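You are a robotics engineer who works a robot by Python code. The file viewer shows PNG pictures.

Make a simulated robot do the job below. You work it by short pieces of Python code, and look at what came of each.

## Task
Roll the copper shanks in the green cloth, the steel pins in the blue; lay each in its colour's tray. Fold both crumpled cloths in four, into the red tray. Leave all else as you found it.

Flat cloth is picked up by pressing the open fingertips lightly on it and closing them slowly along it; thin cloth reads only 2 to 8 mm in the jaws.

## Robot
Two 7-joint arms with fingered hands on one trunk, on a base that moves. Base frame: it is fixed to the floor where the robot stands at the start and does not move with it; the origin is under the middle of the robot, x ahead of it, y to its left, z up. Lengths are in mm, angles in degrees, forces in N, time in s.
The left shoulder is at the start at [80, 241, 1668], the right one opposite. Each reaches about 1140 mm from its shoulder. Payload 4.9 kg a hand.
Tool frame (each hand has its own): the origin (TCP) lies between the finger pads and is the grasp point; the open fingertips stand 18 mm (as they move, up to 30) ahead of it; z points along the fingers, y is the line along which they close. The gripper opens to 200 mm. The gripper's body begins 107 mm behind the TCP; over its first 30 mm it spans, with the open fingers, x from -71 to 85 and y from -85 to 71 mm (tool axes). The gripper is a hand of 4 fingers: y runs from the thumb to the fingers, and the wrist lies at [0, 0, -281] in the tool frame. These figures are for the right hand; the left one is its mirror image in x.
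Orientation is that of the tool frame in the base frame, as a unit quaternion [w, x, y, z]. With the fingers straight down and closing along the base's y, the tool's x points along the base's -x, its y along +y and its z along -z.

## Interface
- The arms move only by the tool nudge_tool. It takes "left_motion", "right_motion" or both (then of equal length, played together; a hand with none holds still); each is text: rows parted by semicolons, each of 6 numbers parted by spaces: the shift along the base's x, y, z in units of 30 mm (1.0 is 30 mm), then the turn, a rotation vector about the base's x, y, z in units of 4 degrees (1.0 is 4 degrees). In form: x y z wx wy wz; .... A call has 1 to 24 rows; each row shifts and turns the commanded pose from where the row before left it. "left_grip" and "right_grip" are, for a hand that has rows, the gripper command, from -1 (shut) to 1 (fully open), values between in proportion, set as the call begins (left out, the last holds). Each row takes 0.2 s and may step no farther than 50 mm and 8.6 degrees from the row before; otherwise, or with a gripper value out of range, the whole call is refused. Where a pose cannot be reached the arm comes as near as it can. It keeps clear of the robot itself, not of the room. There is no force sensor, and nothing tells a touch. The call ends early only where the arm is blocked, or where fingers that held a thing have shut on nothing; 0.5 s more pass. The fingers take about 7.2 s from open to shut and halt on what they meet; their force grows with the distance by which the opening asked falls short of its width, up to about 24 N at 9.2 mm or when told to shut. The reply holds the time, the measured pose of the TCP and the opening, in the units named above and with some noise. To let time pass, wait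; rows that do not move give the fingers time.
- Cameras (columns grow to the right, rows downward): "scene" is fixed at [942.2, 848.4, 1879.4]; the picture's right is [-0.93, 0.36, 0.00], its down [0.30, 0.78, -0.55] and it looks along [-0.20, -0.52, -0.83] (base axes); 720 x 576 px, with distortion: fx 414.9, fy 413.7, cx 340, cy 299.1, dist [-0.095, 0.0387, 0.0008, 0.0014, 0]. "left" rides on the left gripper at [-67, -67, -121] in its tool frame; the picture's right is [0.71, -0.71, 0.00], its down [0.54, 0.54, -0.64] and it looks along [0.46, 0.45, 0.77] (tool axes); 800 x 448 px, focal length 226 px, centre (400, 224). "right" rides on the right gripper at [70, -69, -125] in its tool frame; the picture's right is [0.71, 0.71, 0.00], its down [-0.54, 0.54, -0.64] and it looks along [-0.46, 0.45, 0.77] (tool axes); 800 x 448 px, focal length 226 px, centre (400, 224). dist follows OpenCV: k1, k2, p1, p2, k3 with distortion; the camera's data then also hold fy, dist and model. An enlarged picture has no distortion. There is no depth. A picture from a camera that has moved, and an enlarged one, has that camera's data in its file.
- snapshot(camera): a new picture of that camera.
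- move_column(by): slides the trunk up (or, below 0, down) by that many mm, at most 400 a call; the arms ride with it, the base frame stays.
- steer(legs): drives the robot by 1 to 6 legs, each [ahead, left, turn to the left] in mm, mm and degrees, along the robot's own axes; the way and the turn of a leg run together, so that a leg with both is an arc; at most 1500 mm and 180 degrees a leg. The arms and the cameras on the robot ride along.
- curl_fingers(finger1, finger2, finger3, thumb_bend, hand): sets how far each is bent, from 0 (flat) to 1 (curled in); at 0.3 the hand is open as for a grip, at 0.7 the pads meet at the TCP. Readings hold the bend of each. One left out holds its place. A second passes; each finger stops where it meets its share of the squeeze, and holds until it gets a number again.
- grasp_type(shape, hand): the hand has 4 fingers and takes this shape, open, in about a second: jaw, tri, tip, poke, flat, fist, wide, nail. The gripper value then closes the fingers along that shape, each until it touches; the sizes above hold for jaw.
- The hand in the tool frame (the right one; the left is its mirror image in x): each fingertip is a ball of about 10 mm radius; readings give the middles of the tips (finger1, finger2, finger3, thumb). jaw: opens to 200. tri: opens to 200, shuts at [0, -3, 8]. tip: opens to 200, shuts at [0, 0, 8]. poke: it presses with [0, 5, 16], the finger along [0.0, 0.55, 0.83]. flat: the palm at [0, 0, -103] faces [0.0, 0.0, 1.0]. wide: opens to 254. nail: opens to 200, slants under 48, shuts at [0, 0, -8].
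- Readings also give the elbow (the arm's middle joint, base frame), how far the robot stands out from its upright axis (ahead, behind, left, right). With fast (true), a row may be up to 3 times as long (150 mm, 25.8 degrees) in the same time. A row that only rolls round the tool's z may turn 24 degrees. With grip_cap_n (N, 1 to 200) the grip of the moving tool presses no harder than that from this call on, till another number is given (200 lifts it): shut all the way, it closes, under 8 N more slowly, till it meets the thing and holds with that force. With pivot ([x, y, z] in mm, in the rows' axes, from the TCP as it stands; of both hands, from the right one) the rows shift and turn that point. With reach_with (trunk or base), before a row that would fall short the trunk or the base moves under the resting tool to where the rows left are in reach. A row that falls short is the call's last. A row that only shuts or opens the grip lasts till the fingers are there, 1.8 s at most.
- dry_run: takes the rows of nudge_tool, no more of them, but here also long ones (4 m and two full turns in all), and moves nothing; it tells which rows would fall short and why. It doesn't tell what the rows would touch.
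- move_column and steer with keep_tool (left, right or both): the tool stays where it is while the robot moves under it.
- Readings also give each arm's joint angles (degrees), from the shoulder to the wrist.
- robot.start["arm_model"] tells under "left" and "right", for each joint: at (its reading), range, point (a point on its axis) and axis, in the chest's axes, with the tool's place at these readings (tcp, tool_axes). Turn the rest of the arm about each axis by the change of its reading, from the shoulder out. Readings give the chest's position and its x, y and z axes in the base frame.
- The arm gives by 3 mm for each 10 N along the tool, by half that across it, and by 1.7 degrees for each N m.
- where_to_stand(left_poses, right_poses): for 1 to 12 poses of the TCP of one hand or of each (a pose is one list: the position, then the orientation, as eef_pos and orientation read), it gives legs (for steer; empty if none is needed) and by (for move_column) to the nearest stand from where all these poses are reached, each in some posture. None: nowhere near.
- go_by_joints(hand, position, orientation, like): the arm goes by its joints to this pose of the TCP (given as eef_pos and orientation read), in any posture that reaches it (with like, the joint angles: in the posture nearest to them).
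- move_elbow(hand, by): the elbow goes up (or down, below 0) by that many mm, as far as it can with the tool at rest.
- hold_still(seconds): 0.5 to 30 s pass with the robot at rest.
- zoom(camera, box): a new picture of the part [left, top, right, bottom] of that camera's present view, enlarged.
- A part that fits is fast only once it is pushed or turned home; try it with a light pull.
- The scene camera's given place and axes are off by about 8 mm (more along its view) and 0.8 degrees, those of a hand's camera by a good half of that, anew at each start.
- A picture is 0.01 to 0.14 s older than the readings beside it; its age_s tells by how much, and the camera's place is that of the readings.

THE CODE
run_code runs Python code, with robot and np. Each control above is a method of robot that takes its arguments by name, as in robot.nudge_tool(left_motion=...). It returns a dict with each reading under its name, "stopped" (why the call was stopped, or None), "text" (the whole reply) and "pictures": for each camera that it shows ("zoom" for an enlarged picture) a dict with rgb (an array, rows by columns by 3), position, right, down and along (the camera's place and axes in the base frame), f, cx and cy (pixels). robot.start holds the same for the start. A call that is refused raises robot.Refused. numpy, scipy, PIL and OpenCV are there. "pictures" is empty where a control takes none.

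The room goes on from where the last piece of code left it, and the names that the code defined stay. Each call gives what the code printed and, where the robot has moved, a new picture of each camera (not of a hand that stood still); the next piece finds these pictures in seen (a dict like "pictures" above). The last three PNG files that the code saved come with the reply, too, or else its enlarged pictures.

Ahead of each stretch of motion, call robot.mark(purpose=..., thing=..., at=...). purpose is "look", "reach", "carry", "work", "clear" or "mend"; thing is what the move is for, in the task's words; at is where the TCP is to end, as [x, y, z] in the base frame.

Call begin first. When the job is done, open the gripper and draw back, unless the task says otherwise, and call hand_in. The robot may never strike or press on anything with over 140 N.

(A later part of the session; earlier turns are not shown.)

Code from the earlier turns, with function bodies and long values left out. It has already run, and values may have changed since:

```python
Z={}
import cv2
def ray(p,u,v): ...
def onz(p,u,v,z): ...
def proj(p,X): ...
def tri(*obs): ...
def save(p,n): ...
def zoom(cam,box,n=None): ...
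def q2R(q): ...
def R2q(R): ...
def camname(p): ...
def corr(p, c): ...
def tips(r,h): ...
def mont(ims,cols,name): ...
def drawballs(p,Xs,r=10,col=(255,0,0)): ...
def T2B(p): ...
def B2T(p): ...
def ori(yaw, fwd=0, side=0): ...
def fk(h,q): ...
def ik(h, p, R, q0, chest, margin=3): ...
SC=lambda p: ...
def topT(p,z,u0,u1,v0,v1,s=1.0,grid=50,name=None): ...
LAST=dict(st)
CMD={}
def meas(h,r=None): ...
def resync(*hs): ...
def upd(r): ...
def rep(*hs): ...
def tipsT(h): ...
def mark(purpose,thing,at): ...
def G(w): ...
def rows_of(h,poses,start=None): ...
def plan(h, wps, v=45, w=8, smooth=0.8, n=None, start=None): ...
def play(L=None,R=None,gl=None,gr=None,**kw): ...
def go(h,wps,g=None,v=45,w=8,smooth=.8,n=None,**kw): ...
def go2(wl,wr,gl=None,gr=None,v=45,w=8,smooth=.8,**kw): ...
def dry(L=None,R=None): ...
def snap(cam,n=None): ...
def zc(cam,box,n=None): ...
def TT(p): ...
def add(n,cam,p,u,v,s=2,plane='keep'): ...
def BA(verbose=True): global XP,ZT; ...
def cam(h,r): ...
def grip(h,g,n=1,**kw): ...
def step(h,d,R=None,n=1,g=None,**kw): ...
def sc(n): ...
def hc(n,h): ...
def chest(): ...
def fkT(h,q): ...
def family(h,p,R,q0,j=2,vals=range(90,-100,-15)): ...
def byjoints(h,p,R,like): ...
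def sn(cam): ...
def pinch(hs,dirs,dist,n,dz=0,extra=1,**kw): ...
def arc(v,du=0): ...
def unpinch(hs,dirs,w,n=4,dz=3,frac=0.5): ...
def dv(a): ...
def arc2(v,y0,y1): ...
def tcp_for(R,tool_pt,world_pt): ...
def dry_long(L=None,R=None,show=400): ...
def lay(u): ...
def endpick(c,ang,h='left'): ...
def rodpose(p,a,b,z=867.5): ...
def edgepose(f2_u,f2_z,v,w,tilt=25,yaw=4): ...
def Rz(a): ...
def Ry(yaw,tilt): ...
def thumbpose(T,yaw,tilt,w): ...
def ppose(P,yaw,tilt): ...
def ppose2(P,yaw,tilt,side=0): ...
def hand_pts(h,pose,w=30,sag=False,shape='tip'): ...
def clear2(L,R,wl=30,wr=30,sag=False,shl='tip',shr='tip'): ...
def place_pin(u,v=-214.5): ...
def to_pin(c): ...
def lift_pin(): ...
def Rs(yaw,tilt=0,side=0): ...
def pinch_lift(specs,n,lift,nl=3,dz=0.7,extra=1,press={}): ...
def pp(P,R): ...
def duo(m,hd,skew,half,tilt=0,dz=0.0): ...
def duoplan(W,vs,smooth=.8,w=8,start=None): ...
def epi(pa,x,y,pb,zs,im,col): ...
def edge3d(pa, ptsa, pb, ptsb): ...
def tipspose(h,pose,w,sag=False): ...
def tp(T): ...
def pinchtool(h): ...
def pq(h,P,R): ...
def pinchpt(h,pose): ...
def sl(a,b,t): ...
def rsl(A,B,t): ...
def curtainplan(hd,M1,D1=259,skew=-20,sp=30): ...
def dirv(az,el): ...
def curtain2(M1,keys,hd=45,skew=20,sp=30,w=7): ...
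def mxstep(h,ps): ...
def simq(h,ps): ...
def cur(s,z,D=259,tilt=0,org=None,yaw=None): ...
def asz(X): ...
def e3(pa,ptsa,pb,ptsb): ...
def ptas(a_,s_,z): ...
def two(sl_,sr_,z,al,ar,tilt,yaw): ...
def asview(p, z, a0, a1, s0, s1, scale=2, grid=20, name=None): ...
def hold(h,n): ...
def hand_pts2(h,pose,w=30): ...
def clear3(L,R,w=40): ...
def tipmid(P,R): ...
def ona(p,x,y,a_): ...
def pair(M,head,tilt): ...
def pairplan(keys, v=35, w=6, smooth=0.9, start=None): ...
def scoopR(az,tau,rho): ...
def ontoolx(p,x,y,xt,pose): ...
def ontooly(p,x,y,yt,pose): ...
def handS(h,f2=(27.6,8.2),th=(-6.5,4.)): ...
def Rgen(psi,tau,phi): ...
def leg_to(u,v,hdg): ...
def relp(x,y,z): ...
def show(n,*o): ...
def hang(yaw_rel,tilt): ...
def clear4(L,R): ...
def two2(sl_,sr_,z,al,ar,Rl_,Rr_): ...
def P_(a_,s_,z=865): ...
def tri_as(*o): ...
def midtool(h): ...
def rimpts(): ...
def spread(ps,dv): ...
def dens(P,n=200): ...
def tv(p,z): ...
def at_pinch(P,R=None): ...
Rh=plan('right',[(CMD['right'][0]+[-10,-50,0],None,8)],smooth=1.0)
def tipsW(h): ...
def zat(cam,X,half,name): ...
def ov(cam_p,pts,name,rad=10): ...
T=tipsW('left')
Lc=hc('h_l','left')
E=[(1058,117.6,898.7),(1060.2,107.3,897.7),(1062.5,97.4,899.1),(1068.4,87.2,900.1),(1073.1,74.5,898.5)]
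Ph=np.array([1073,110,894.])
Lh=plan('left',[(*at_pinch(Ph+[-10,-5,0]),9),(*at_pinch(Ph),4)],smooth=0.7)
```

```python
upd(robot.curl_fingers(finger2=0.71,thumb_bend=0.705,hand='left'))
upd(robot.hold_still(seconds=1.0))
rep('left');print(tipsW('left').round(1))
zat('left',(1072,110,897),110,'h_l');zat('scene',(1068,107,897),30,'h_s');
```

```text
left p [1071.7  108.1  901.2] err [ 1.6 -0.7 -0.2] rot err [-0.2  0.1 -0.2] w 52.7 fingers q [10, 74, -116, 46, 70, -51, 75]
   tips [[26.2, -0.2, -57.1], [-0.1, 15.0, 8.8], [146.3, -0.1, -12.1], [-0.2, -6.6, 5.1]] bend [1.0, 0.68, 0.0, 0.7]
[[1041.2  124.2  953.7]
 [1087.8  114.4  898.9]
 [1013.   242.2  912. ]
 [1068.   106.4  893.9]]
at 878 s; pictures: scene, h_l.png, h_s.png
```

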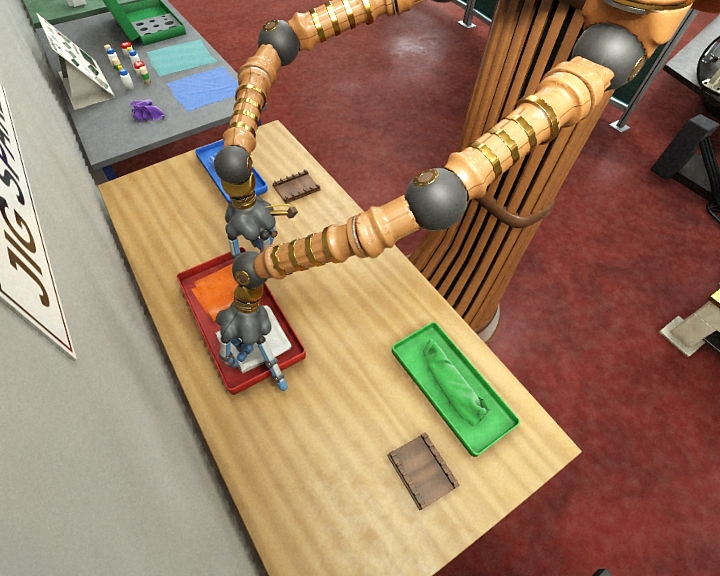

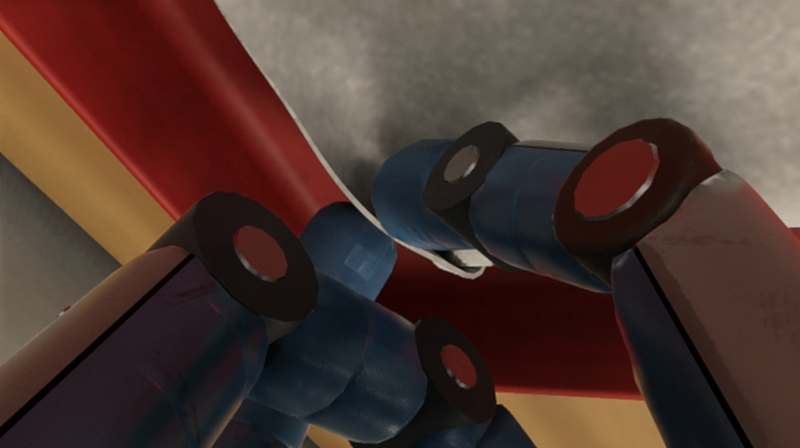

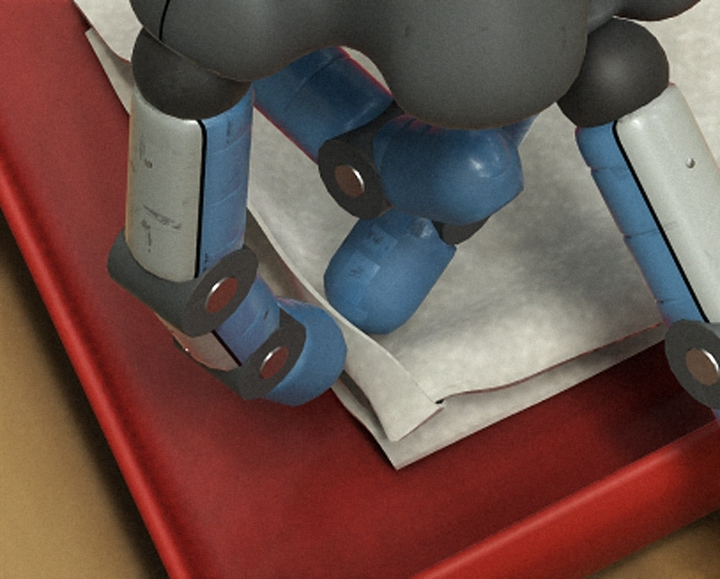

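```python
R_2=Rs(22,16,0)
PTl=pinchtool('left');P0=CMD['left'][0]+CMD['left'][1]@PTl;print(P0)
def at_p(P,R): return (np.array(P,float)-R@PTl,R)
Lh=plan('left',[(*at_p(P0+[0,-2,22],R_2),5)],w=2,smooth=0.7)
r=robot.dry_run(left_motion=rows_of('left',Lh));assert r['text'].startswith('every'),r['text']
play(Lh);rep('left');print(tipsW('left').round(1))
zat('left',(1072,115,905),130,'h_l');zat('scene',(1060,100,897),40,'h_s');
```

```text
[1076.26040182  111.15550763  896.60760084]
left p [1072.7  106.   923.4] err [ 2.1 -1.1 -0.7] rot err [-0.1  0.1 -0.2] w 53.0 fingers q [9, 74, -110, 40, 79, -56, 62]
   tips [[26.2, -0.2, -57.1], [0.0, 12.1, 9.1], [146.3, -0.1, -12.1], [0.1, -6.8, 4.2]] bend [1.0, 0.69, 0.0, 0.7]
[[1048.3  124.5  978.2]
 [1085.9  111.2  917.9]
 [1015.3  240.6  934.8]
 [1067.7  104.   917.5]]
at 880 s; pictures: scene, left, h_l.png, h_s.png
```

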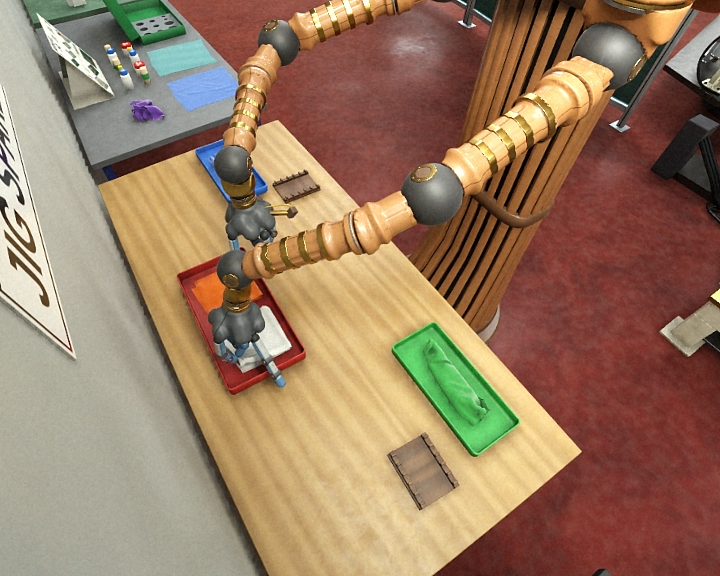

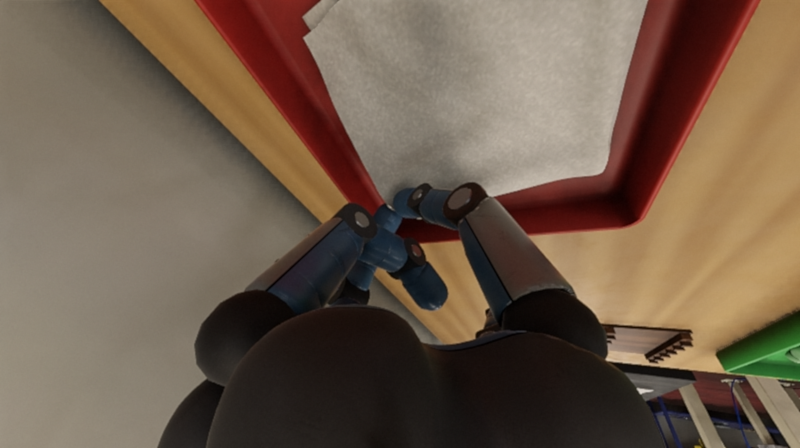

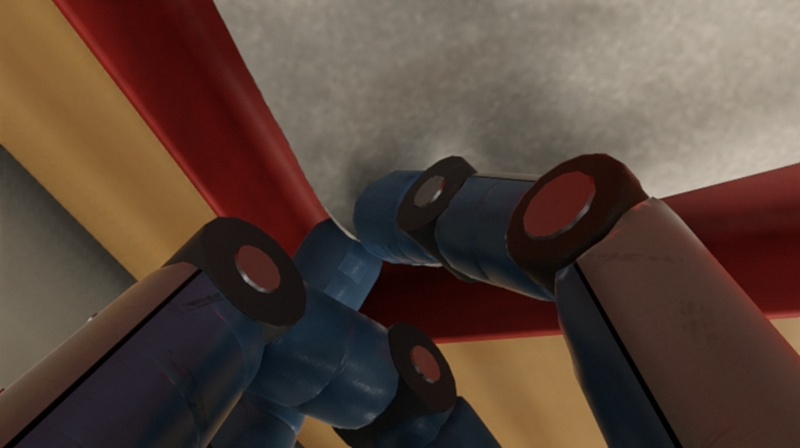

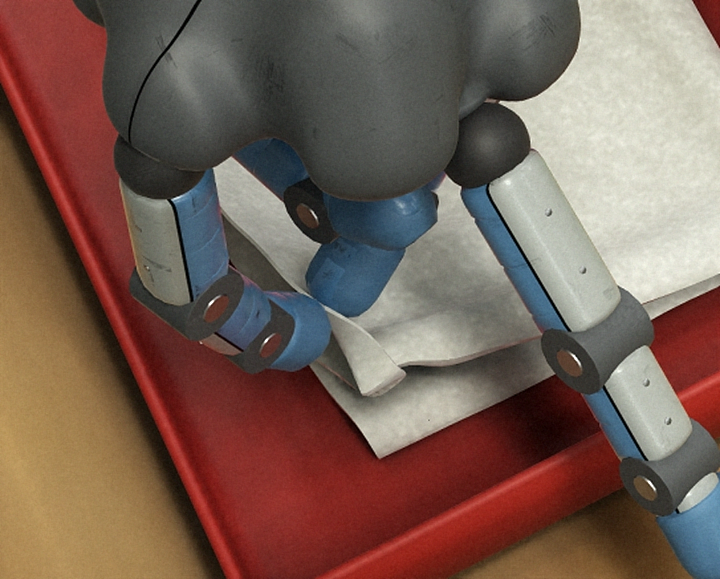

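```python
zat('scene',(1070,125,905),16,'c_s');zat('right',(1040,70,890),95,'c_r')
Z['l2']=seen['left'];l=hc('l2','left')
for q in[(304,38),(303,16),(310,29),(608,172)]: print(q,onz(l,*q,874).round(0))
save(snap('left'),'c_l')
```

```text
(304, 38) [1097.   -5.  874.]
(303, 16) [1090.  -13.  874.]
(310, 29) [1090.   -7.  874.]
(608, 172) [931. 144. 874.]
at 880 s; pictures: c_s.png, c_r.png, c_l.png
```

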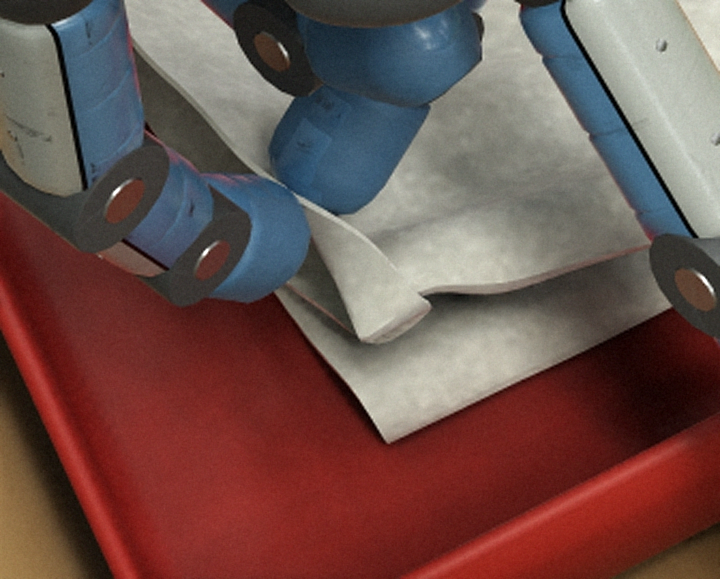

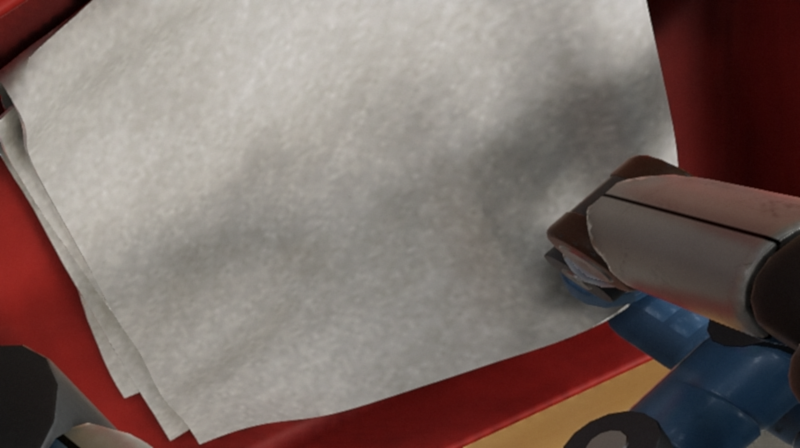

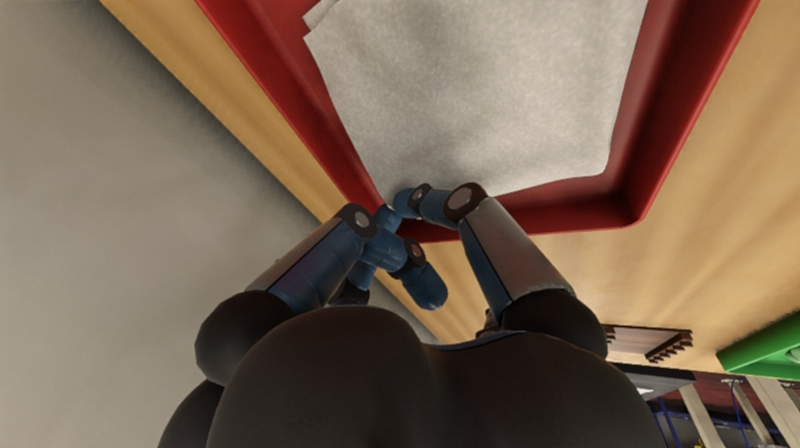

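```python
PTl=pinchtool('left');P1=CMD['left'][0]+CMD['left'][1]@PTl;print(P1)
R_3=Rs(22,8,0)
Lh=plan('left',[(*at_p((1062,99,946),R_3),7)],w=2,smooth=0.7)
r=robot.dry_run(left_motion=rows_of('left',Lh));assert r['text'].startswith('every'),r['text']
play(Lh);rep('left');print(tipsW('left').round(1))
zat('scene',(1050,110,915),30,'c_s');zat('right',(1040,70,900),105,'c_r');
```

```text
[1074.72734774  108.75182053  918.46874144]
left p [1060.5   98.2  951.9] err [ 1.8  0.6 -0.3] rot err [ 0.1  0.4 -0. ] w 53.1 fingers q [8, 74, -104, 34, 86, -64, 54]
   tips [[26.2, -0.2, -57.1], [0.0, 12.1, 9.1], [146.3, -0.1, -12.1], [0.1, -6.8, 4.2]] bend [1.0, 0.69, 0.0, 0.7]
[[1043.5  119.4 1008.6]
 [1072.8  103.2  944.5]
 [1004.2  233.2  964.4]
 [1054.8   96.   946.8]]
at 882 s; pictures: scene, left, c_s.png, c_r.png
```

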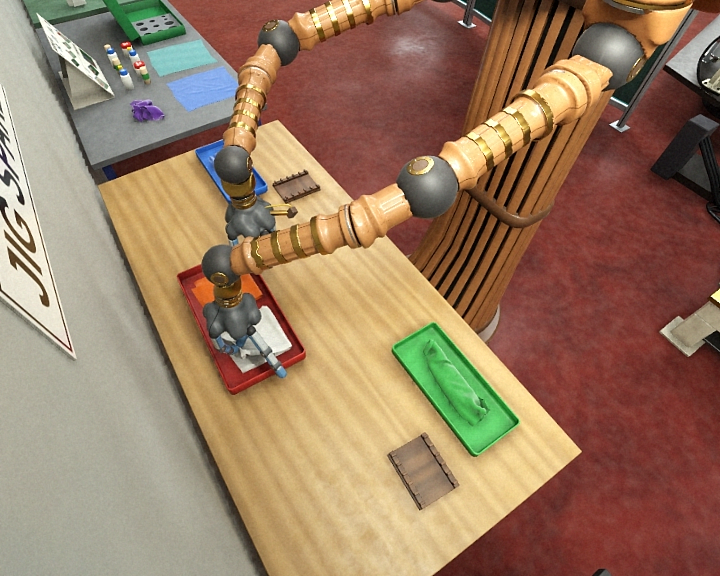

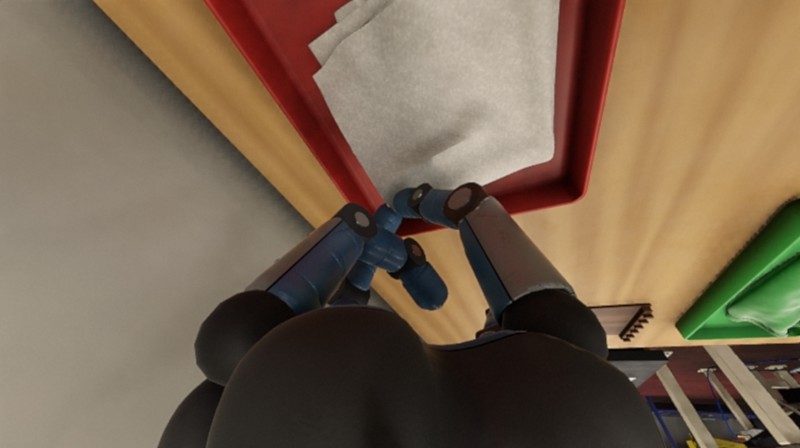

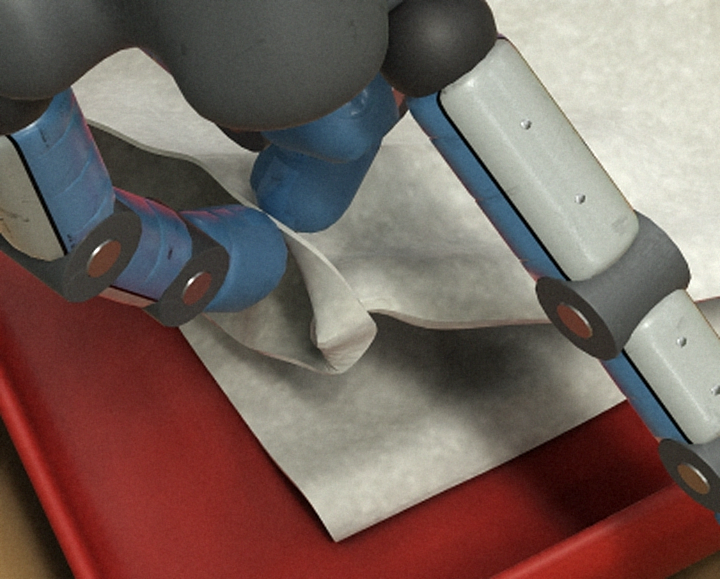

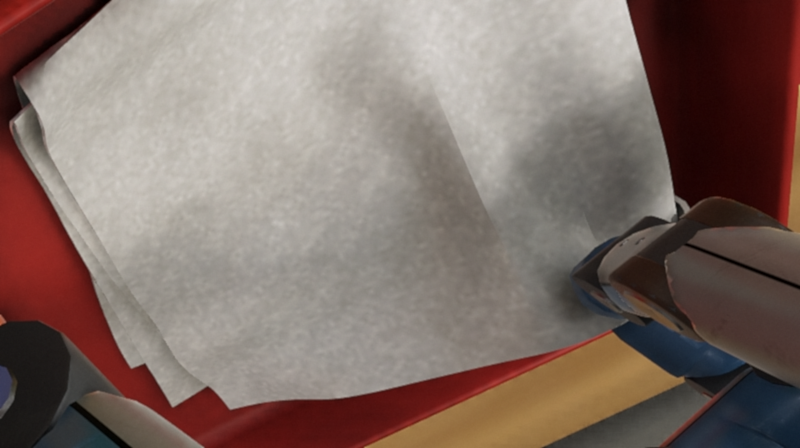

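```python
S=sc('c_s');X=onz(S,345,340,930);print(X)
zat('scene',X,8,'c_s2')
Z['l2']=seen['left'];l=hc('l2','left');r_=hc('c_r','right')
print('top',tri((l,313,76),(r_,231,408)))
print('2nd/3rd',tri((l,308,44),(r_,173,406)))
print('low',tri((l,333,14),(r_,132,367)))
print('nearleft',onz(l,553,158,884))
zoom('left',(280,0,480,112),'c_l');
```

```text
[1059.35113436  124.26767885  930.        ]
top (array([1096.7,    4. ,  882.5]), [0.7, 0.7])
2nd/3rd (array([1092.2,  -13.3,  871.6]), [0.7, 0.7])
low (array([1066.4,  -19.7,  868.3]), [0.7, 0.7])
nearleft [935.79912669 135.25244898 884.        ]
at 882 s; pictures: c_s2.png, c_l.png
```

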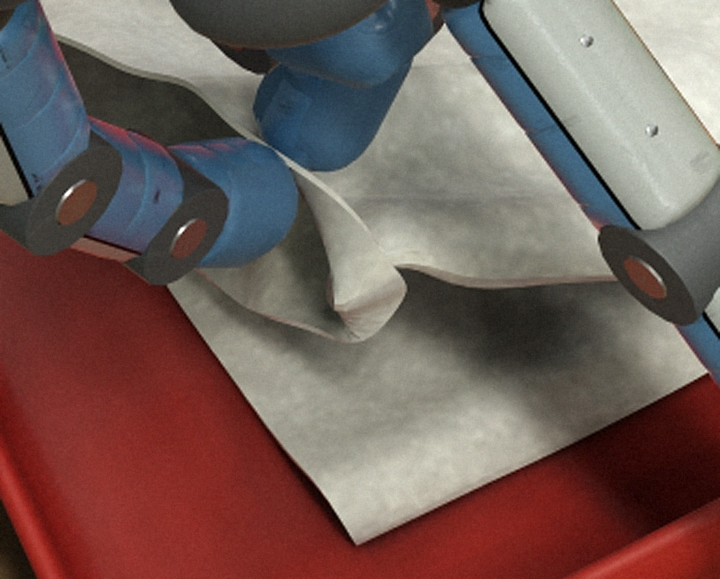

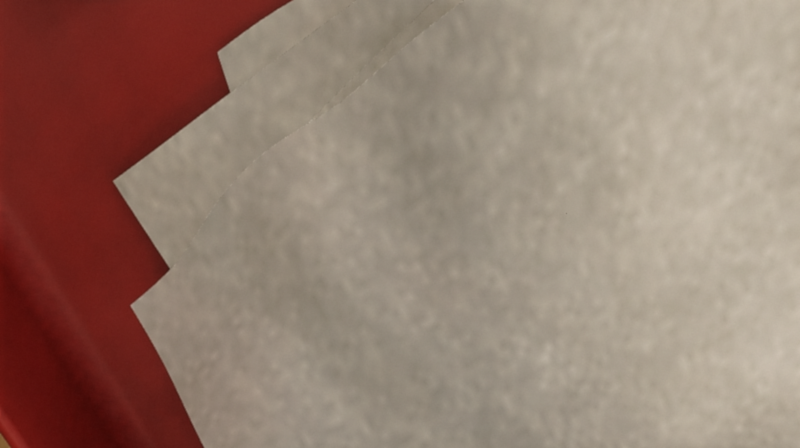

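```python
S=sc('c_s2');print(onz(S,357,545,870).round(0),onz(S,170,288,870).round(0))
R_4=Rs(22,3,0)
Lh=plan('left',[(*at_p((1052,84,964),R_4),7)],w=2,smooth=0.7)
r=robot.dry_run(left_motion=rows_of('left',Lh));assert r['text'].startswith('every'),r['text']
play(Lh);rep('left');print(tipsW('left').round(1))
zat('scene',(1045,105,935),24,'c_s');zat('right',(1040,70,900),105,'c_r');
```

```text
[1079.  135.  870.] [1087.   70.  870.]
left p [1050.7   83.7  971. ] err [1.5 0.9 0.5] rot err [-0.3  0.  -0.2] w 53.1 fingers q [6, 75, -101, 31, 89, -69, 50]
   tips [[26.2, -0.2, -57.1], [0.0, 12.1, 9.1], [146.3, -0.1, -12.1], [0.1, -6.8, 4.2]] bend [1.0, 0.69, 0.0, 0.7]
[[1038.   107.1 1027.9]
 [1062.4   88.3  962.5]
 [ 995.7  219.3  982.4]
 [1044.6   81.3  966.5]]
at 885 s; pictures: scene, left, c_s.png, c_r.png
```

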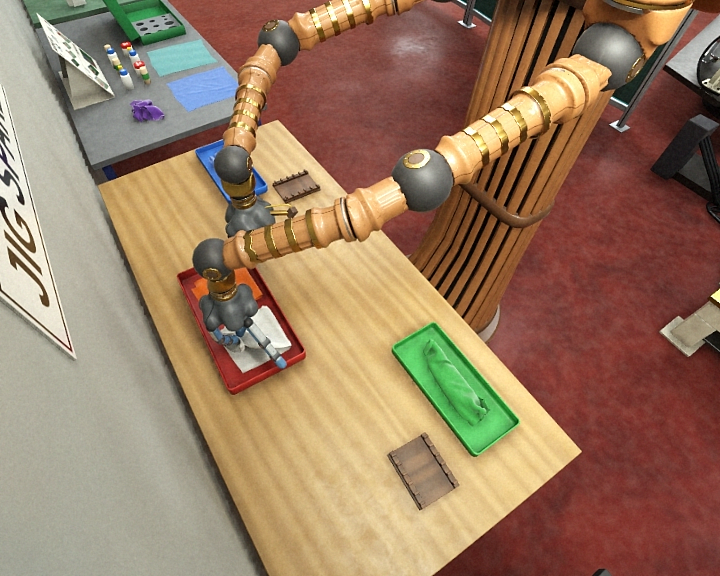

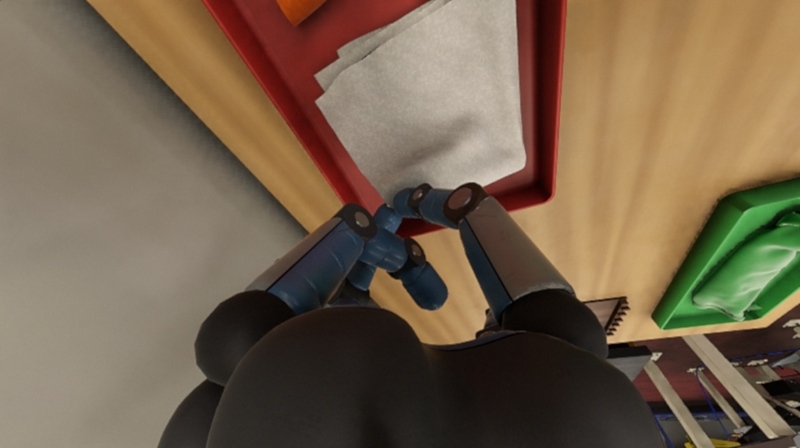

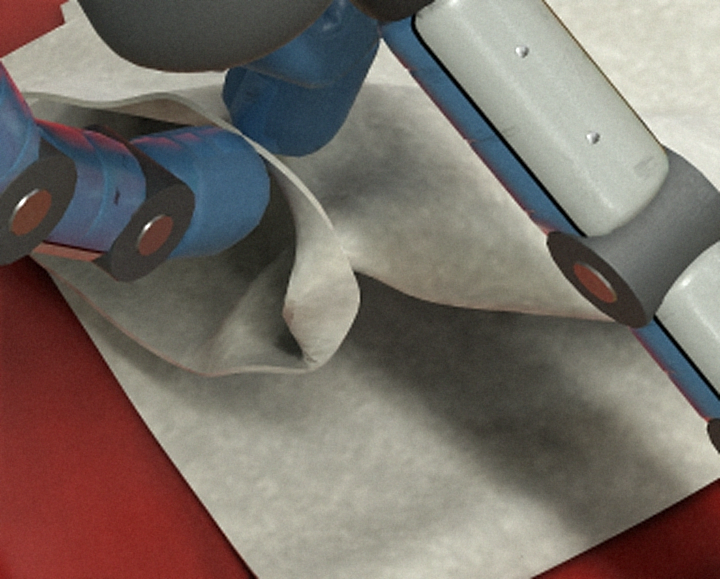

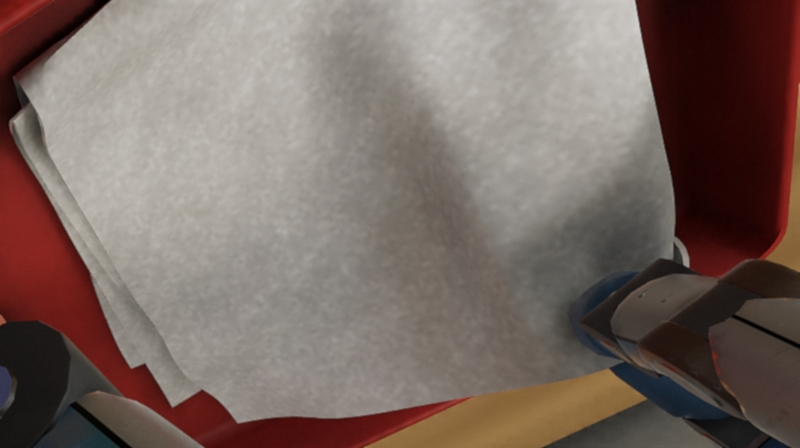

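```python
Lh=plan('left',[(*at_p((1040,72,982),R_4),7)],w=2,smooth=0.7)
r=robot.dry_run(left_motion=rows_of('left',Lh));assert r['text'].startswith('every'),r['text']
play(Lh);rep('left');print(tipsW('left').round(1))
zat('scene',(1035,95,945),27,'c_s');zat('right',(1030,70,910),125,'c_r');
```

```text
left p [1038.7   70.3  988.5] err [ 1.5 -0.6 -0. ] rot err [-0.2  0.1 -0.2] w 53.1 fingers q [9, 78, -105, 40, 91, -69, 56]
   tips [[26.2, -0.2, -57.1], [0.0, 12.1, 9.1], [146.3, -0.1, -12.1], [0.1, -6.8, 4.2]] bend [1.0, 0.69, 0.0, 0.7]
[[1026.1   93.6 1045.4]
 [1050.3   74.9  980. ]
 [ 983.6  205.8 1000.1]
 [1032.6   67.9  984. ]]
at 887 s; pictures: scene, left, c_s.png, c_r.png
```

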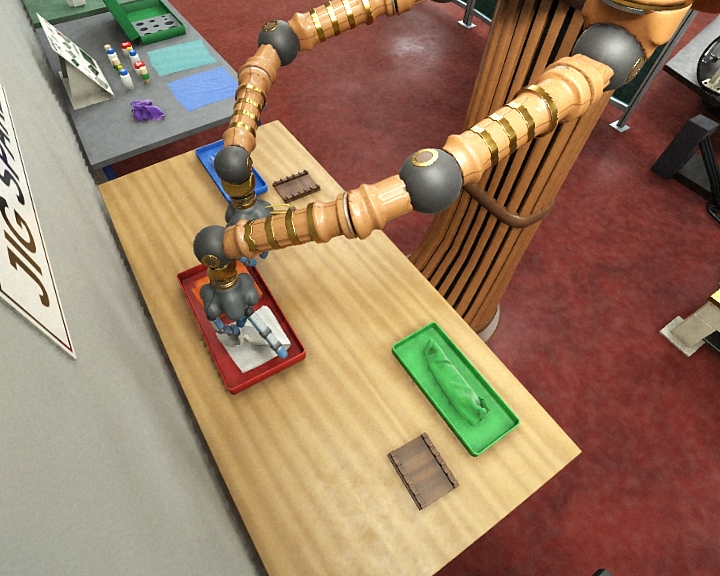

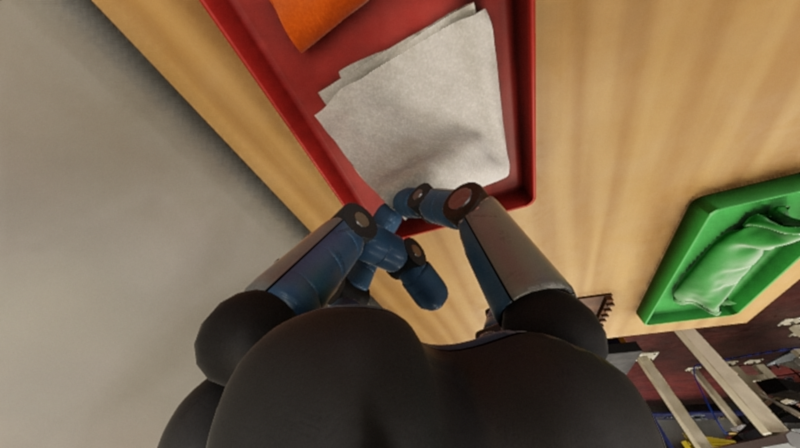

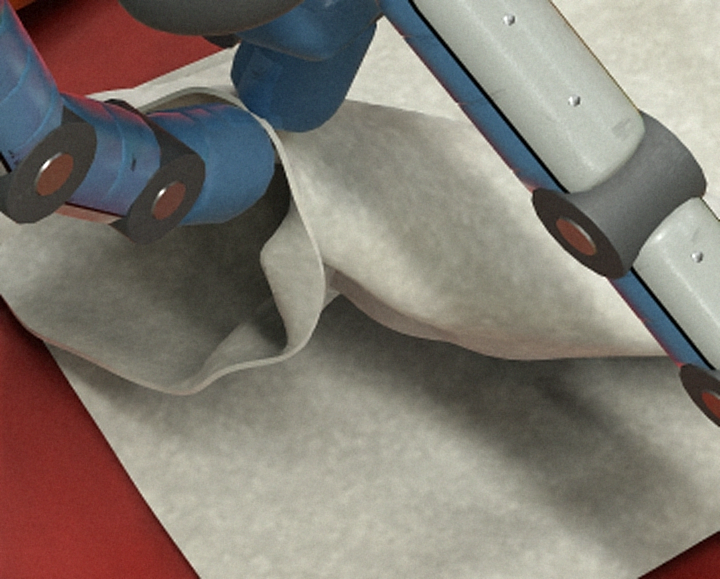

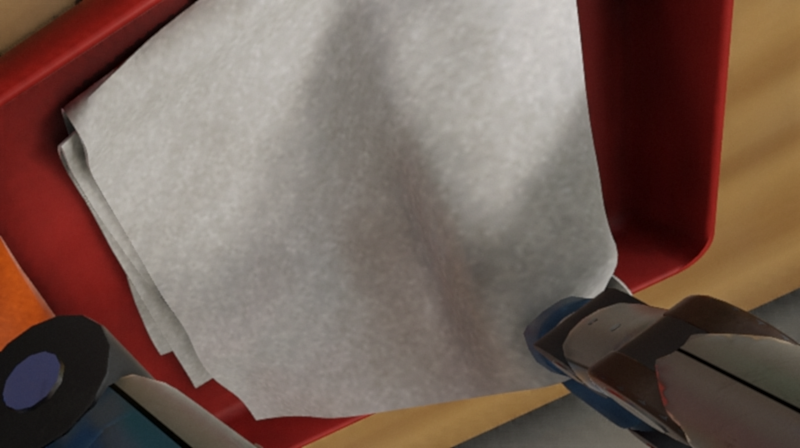

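```python
Z['l2']=seen['left'];l=hc('l2','left');r_=hc('c_r','right')
print('top',tri((l,315,116),(r_,257,418)))
print('3rd',tri((l,318,92),(r_,196,387)))
print('low',tri((l,339,71),(r_,160,354)))
print('near right',tri((l,486,9),(r_,62,110)),tri((l,473,3),(r_,58,148)))
zat('scene',(1030,60,910),48,'c_s3');zoom('left',(290,0,530,230),'c_l');
```

```text
top (array([1094.3,   -0.7,  903.3]), [0.7, 0.7])
3rd (array([1093.4,  -13.6,  870.2]), [1.0, 1.0])
low (array([1064.9,  -20.5,  869.2]), [0.6, 0.6])
near right (array([934.7, -10.3, 874.9]), [0.1, 0.1]) (array([944.2, -17.9, 879.7]), [0.0, 0.0])
at 887 s; pictures: c_s3.png, c_l.png
```

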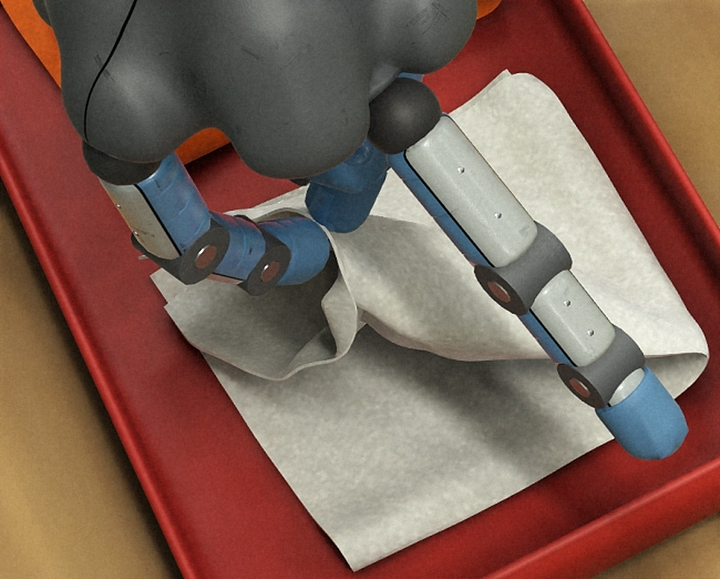

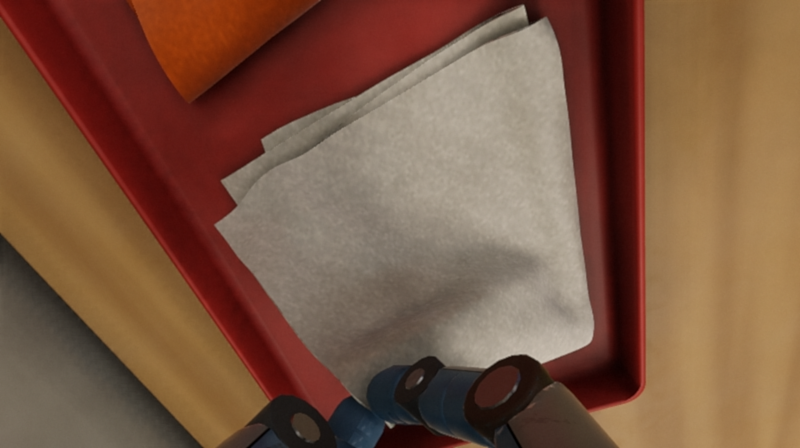

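```python
Lh=plan('left',[(*at_p((1028,70,1002),R_4),7)],w=2,smooth=0.7)
r=robot.dry_run(left_motion=rows_of('left',Lh));assert r['text'].startswith('every'),r['text']
play(Lh);rep('left');print(tipsW('left').round(1))
zat('scene',(1025,70,930),48,'c_s');zat('right',(1030,70,920),135,'c_r');
```

```text
left p [1026.6   67.6 1008.3] err [ 1.4 -1.2 -0.2] rot err [-0.3  0.  -0.2] w 53.1 fingers q [12, 80, -105, 48, 90, -70, 60]
   tips [[26.2, -0.2, -57.1], [0.0, 12.1, 9.1], [146.3, -0.1, -12.1], [0.1, -6.8, 4.2]] bend [1.0, 0.69, 0.0, 0.7]
[[1013.9   91.  1065.2]
 [1038.3   72.2  999.8]
 [ 971.6  203.2 1019.7]
 [1020.5   65.2 1003.8]]
at 888 s; pictures: scene, left, c_s.png, c_r.png
```

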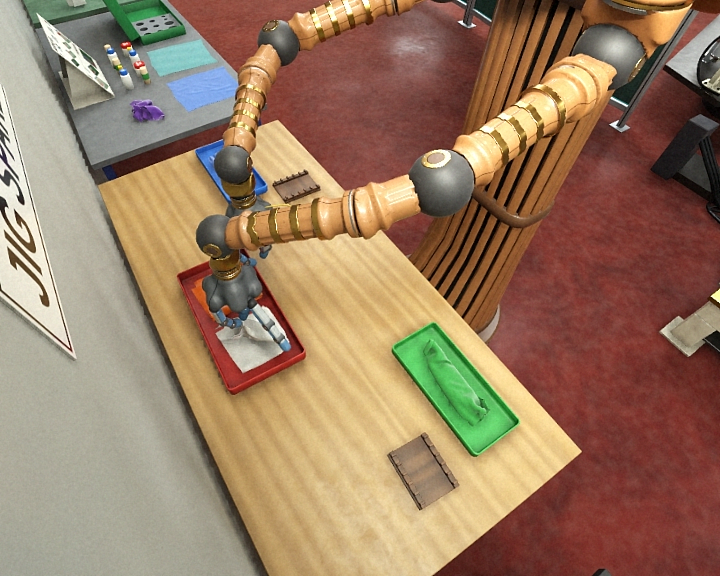

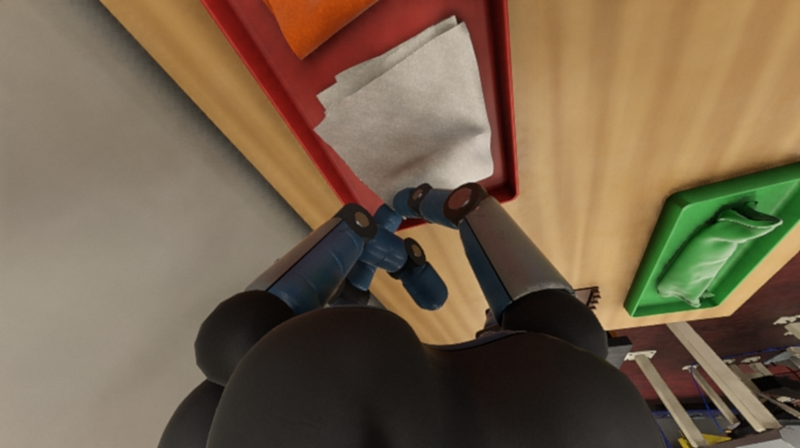

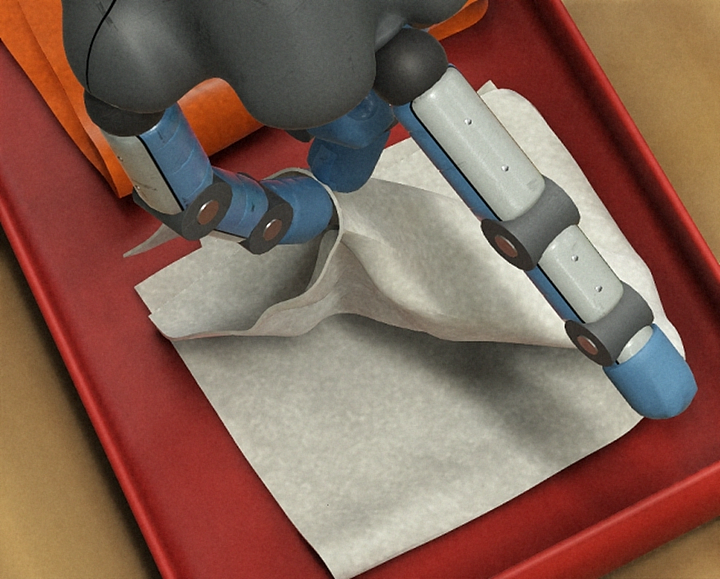

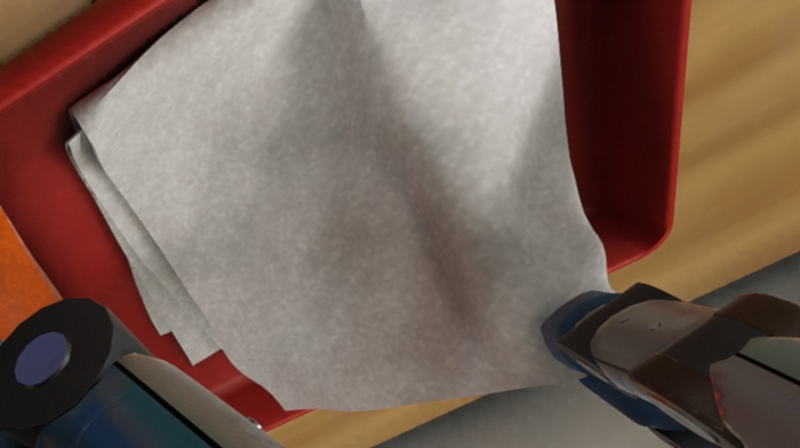

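```python
zat('scene',(1020,85,965),20,'c_s2')
Z['l2']=seen['left'];l=hc('l2','left');r_=hc('c_r','right');S=sc('c_s')
print('top',tri((l,313,131),(r_,286,410),(S,123,256)))
print('3rd',tri((l,316,96),(r_,193,365),(S,134,286)))
print('2nd',onz(S,149,316,873))
print('near right',tri((l,463,22),(r_,69,106)))
```

```text
top (array([1093. ,    6.8,  922.4]), [0.3, 0.4, 0.1])
3rd (array([1094.2,  -13.4,  869.9]), [0.5, 0.8, 0.3])
2nd [1094.46731105    2.89096826  873.        ]
near right (array([936.6,  -9.8, 868.2]), [0.9, 0.9])
at 888 s; pictures: c_s2.png
```

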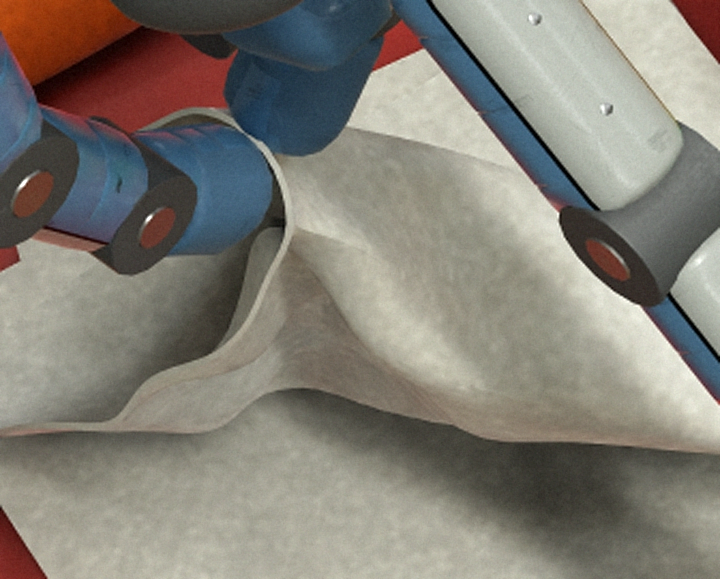

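```python
Lh=plan('left',[(*at_p((1050,88,987),R_4),7),(*at_p((1066,98,964),Rs(22,5,0)),7)],w=2,smooth=0.7)
r=robot.dry_run(left_motion=rows_of('left',Lh));assert r['text'].startswith('every'),r['text']
play(Lh);rep('left');print(tipsW('left').round(1))
zat('scene',(1035,85,920),42,'c_s');zat('right',(1030,70,910),125,'c_r');
```

```text
left p [1066.7   95.7  969. ] err [ 3.6 -1.1 -1.4] rot err [ 0.2  0.3 -0.2] w 53.1 fingers q [3, 75, -102, 25, 90, -68, 46]
   tips [[26.2, -0.2, -57.1], [0.0, 12.1, 9.1], [146.3, -0.1, -12.1], [0.1, -6.8, 4.2]] bend [1.0, 0.69, 0.0, 0.7]
[[1052.4  117.9 1026. ]
 [1078.5  100.5  960.9]
 [1011.3  231.1  981.7]
 [1060.6   93.4  964.2]]
at 891 s; pictures: scene, left, c_s.png, c_r.png
```

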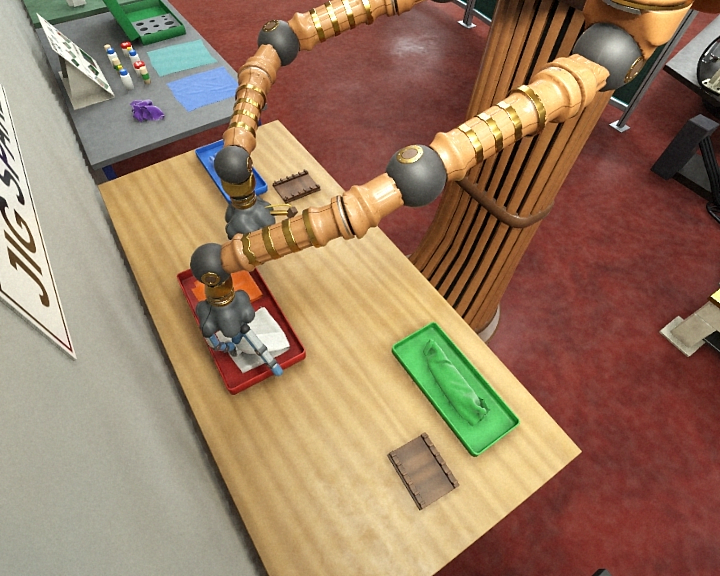

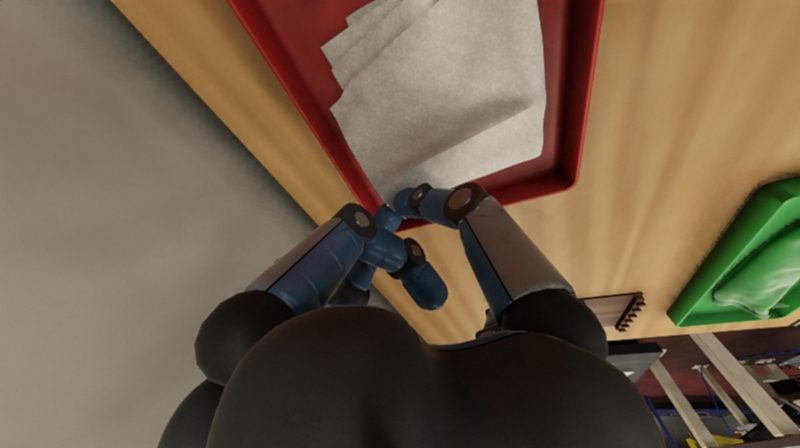

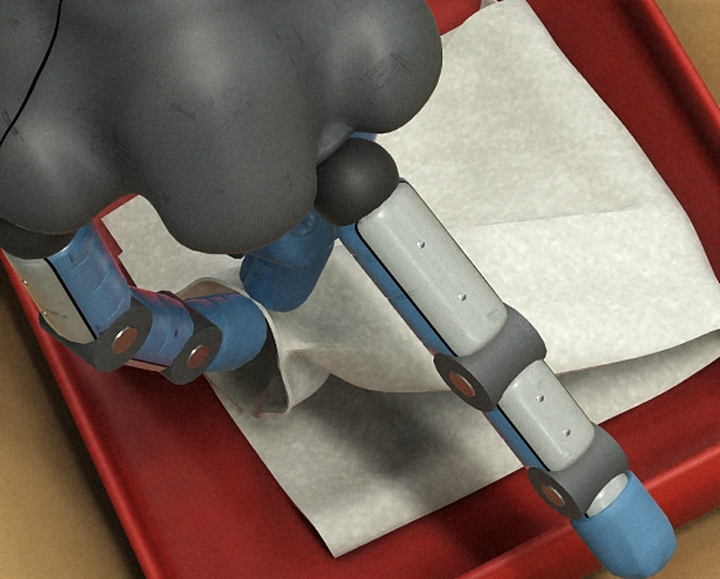

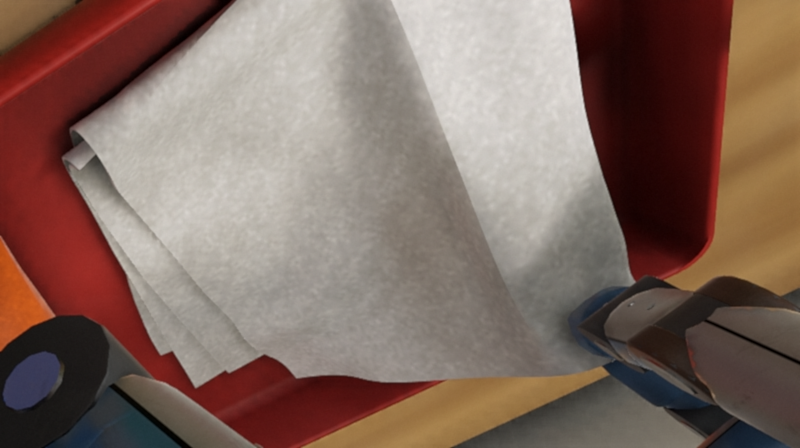

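```python
zat('scene',(1055,110,940),18,'c_s2')
Z['l2']=seen['left'];l=hc('l2','left');r_=hc('c_r','right');S=sc('c_s')
print('top',tri((l,329,109),(r_,296,377)))
print('2nd',tri((l,331,69),(r_,227,372)))
print('3rd',tri((l,320,47),(r_,194,387)))
print('4th',tri((l,346,18),(r_,160,354)))
print('near right',tri((S,522,0),(r_,69,131)))
print('lower far-left',onz(S,336,558,869))
zoom('left',(290,0,600,230),'c_l');
```

```text
top (array([1113.1,   27.6,  875.2]), [0.7, 0.7])
2nd (array([1095. ,    2.4,  869.4]), [0.5, 0.5])
3rd (array([1094.9,  -13.6,  868.1]), [0.5, 0.5])
4th (array([1065.7,  -20. ,  868.4]), [0.4, 0.4])
near right (array([941.7, -11.8, 878.4]), [0.3, 0.3])
lower far-left [1078.95797052  135.01093002  869.        ]
at 891 s; pictures: c_s2.png, c_l.png
```

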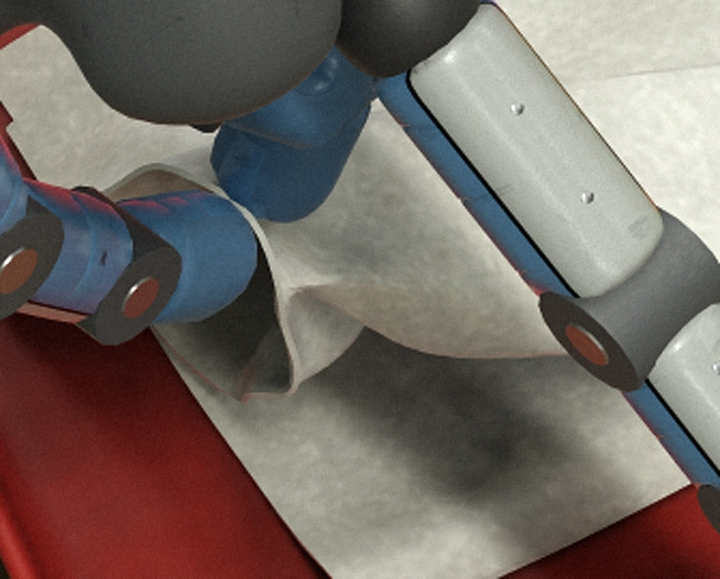

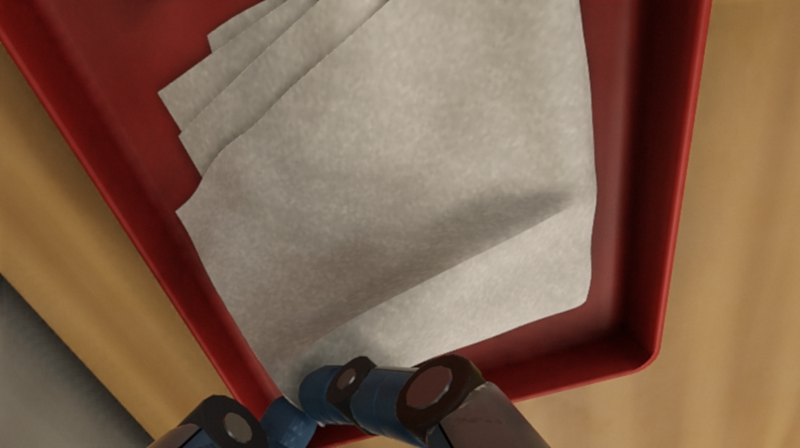

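```python
Lh=plan('left',[(*at_p((1048,82,982),R_4),7),(*at_p((1034,62,984),R_4),7)],w=2,smooth=0.7)
r=robot.dry_run(left_motion=rows_of('left',Lh));assert r['text'].startswith('every'),r['text']
play(Lh);rep('left');print(tipsW('left').round(1))
zat('scene',(1030,70,920),46,'c_s');zat('right',(1030,70,910),125,'c_r');
```

```text
left p [1033.    60.1  990.5] err [ 1.8 -0.8 -0. ] rot err [-0.1  0.1 -0.2] w 53.1 fingers q [9, 78, -104, 42, 90, -70, 58]
   tips [[26.2, -0.2, -57.1], [0.0, 12.1, 9.1], [146.3, -0.1, -12.1], [0.1, -6.8, 4.2]] bend [1.0, 0.69, 0.0, 0.7]
[[1020.5   83.3 1047.5]
 [1044.7   64.7  982. ]
 [ 978.   195.6 1002.5]
 [1026.9   57.7  986. ]]
at 894 s; pictures: scene, left, c_s.png, c_r.png
```

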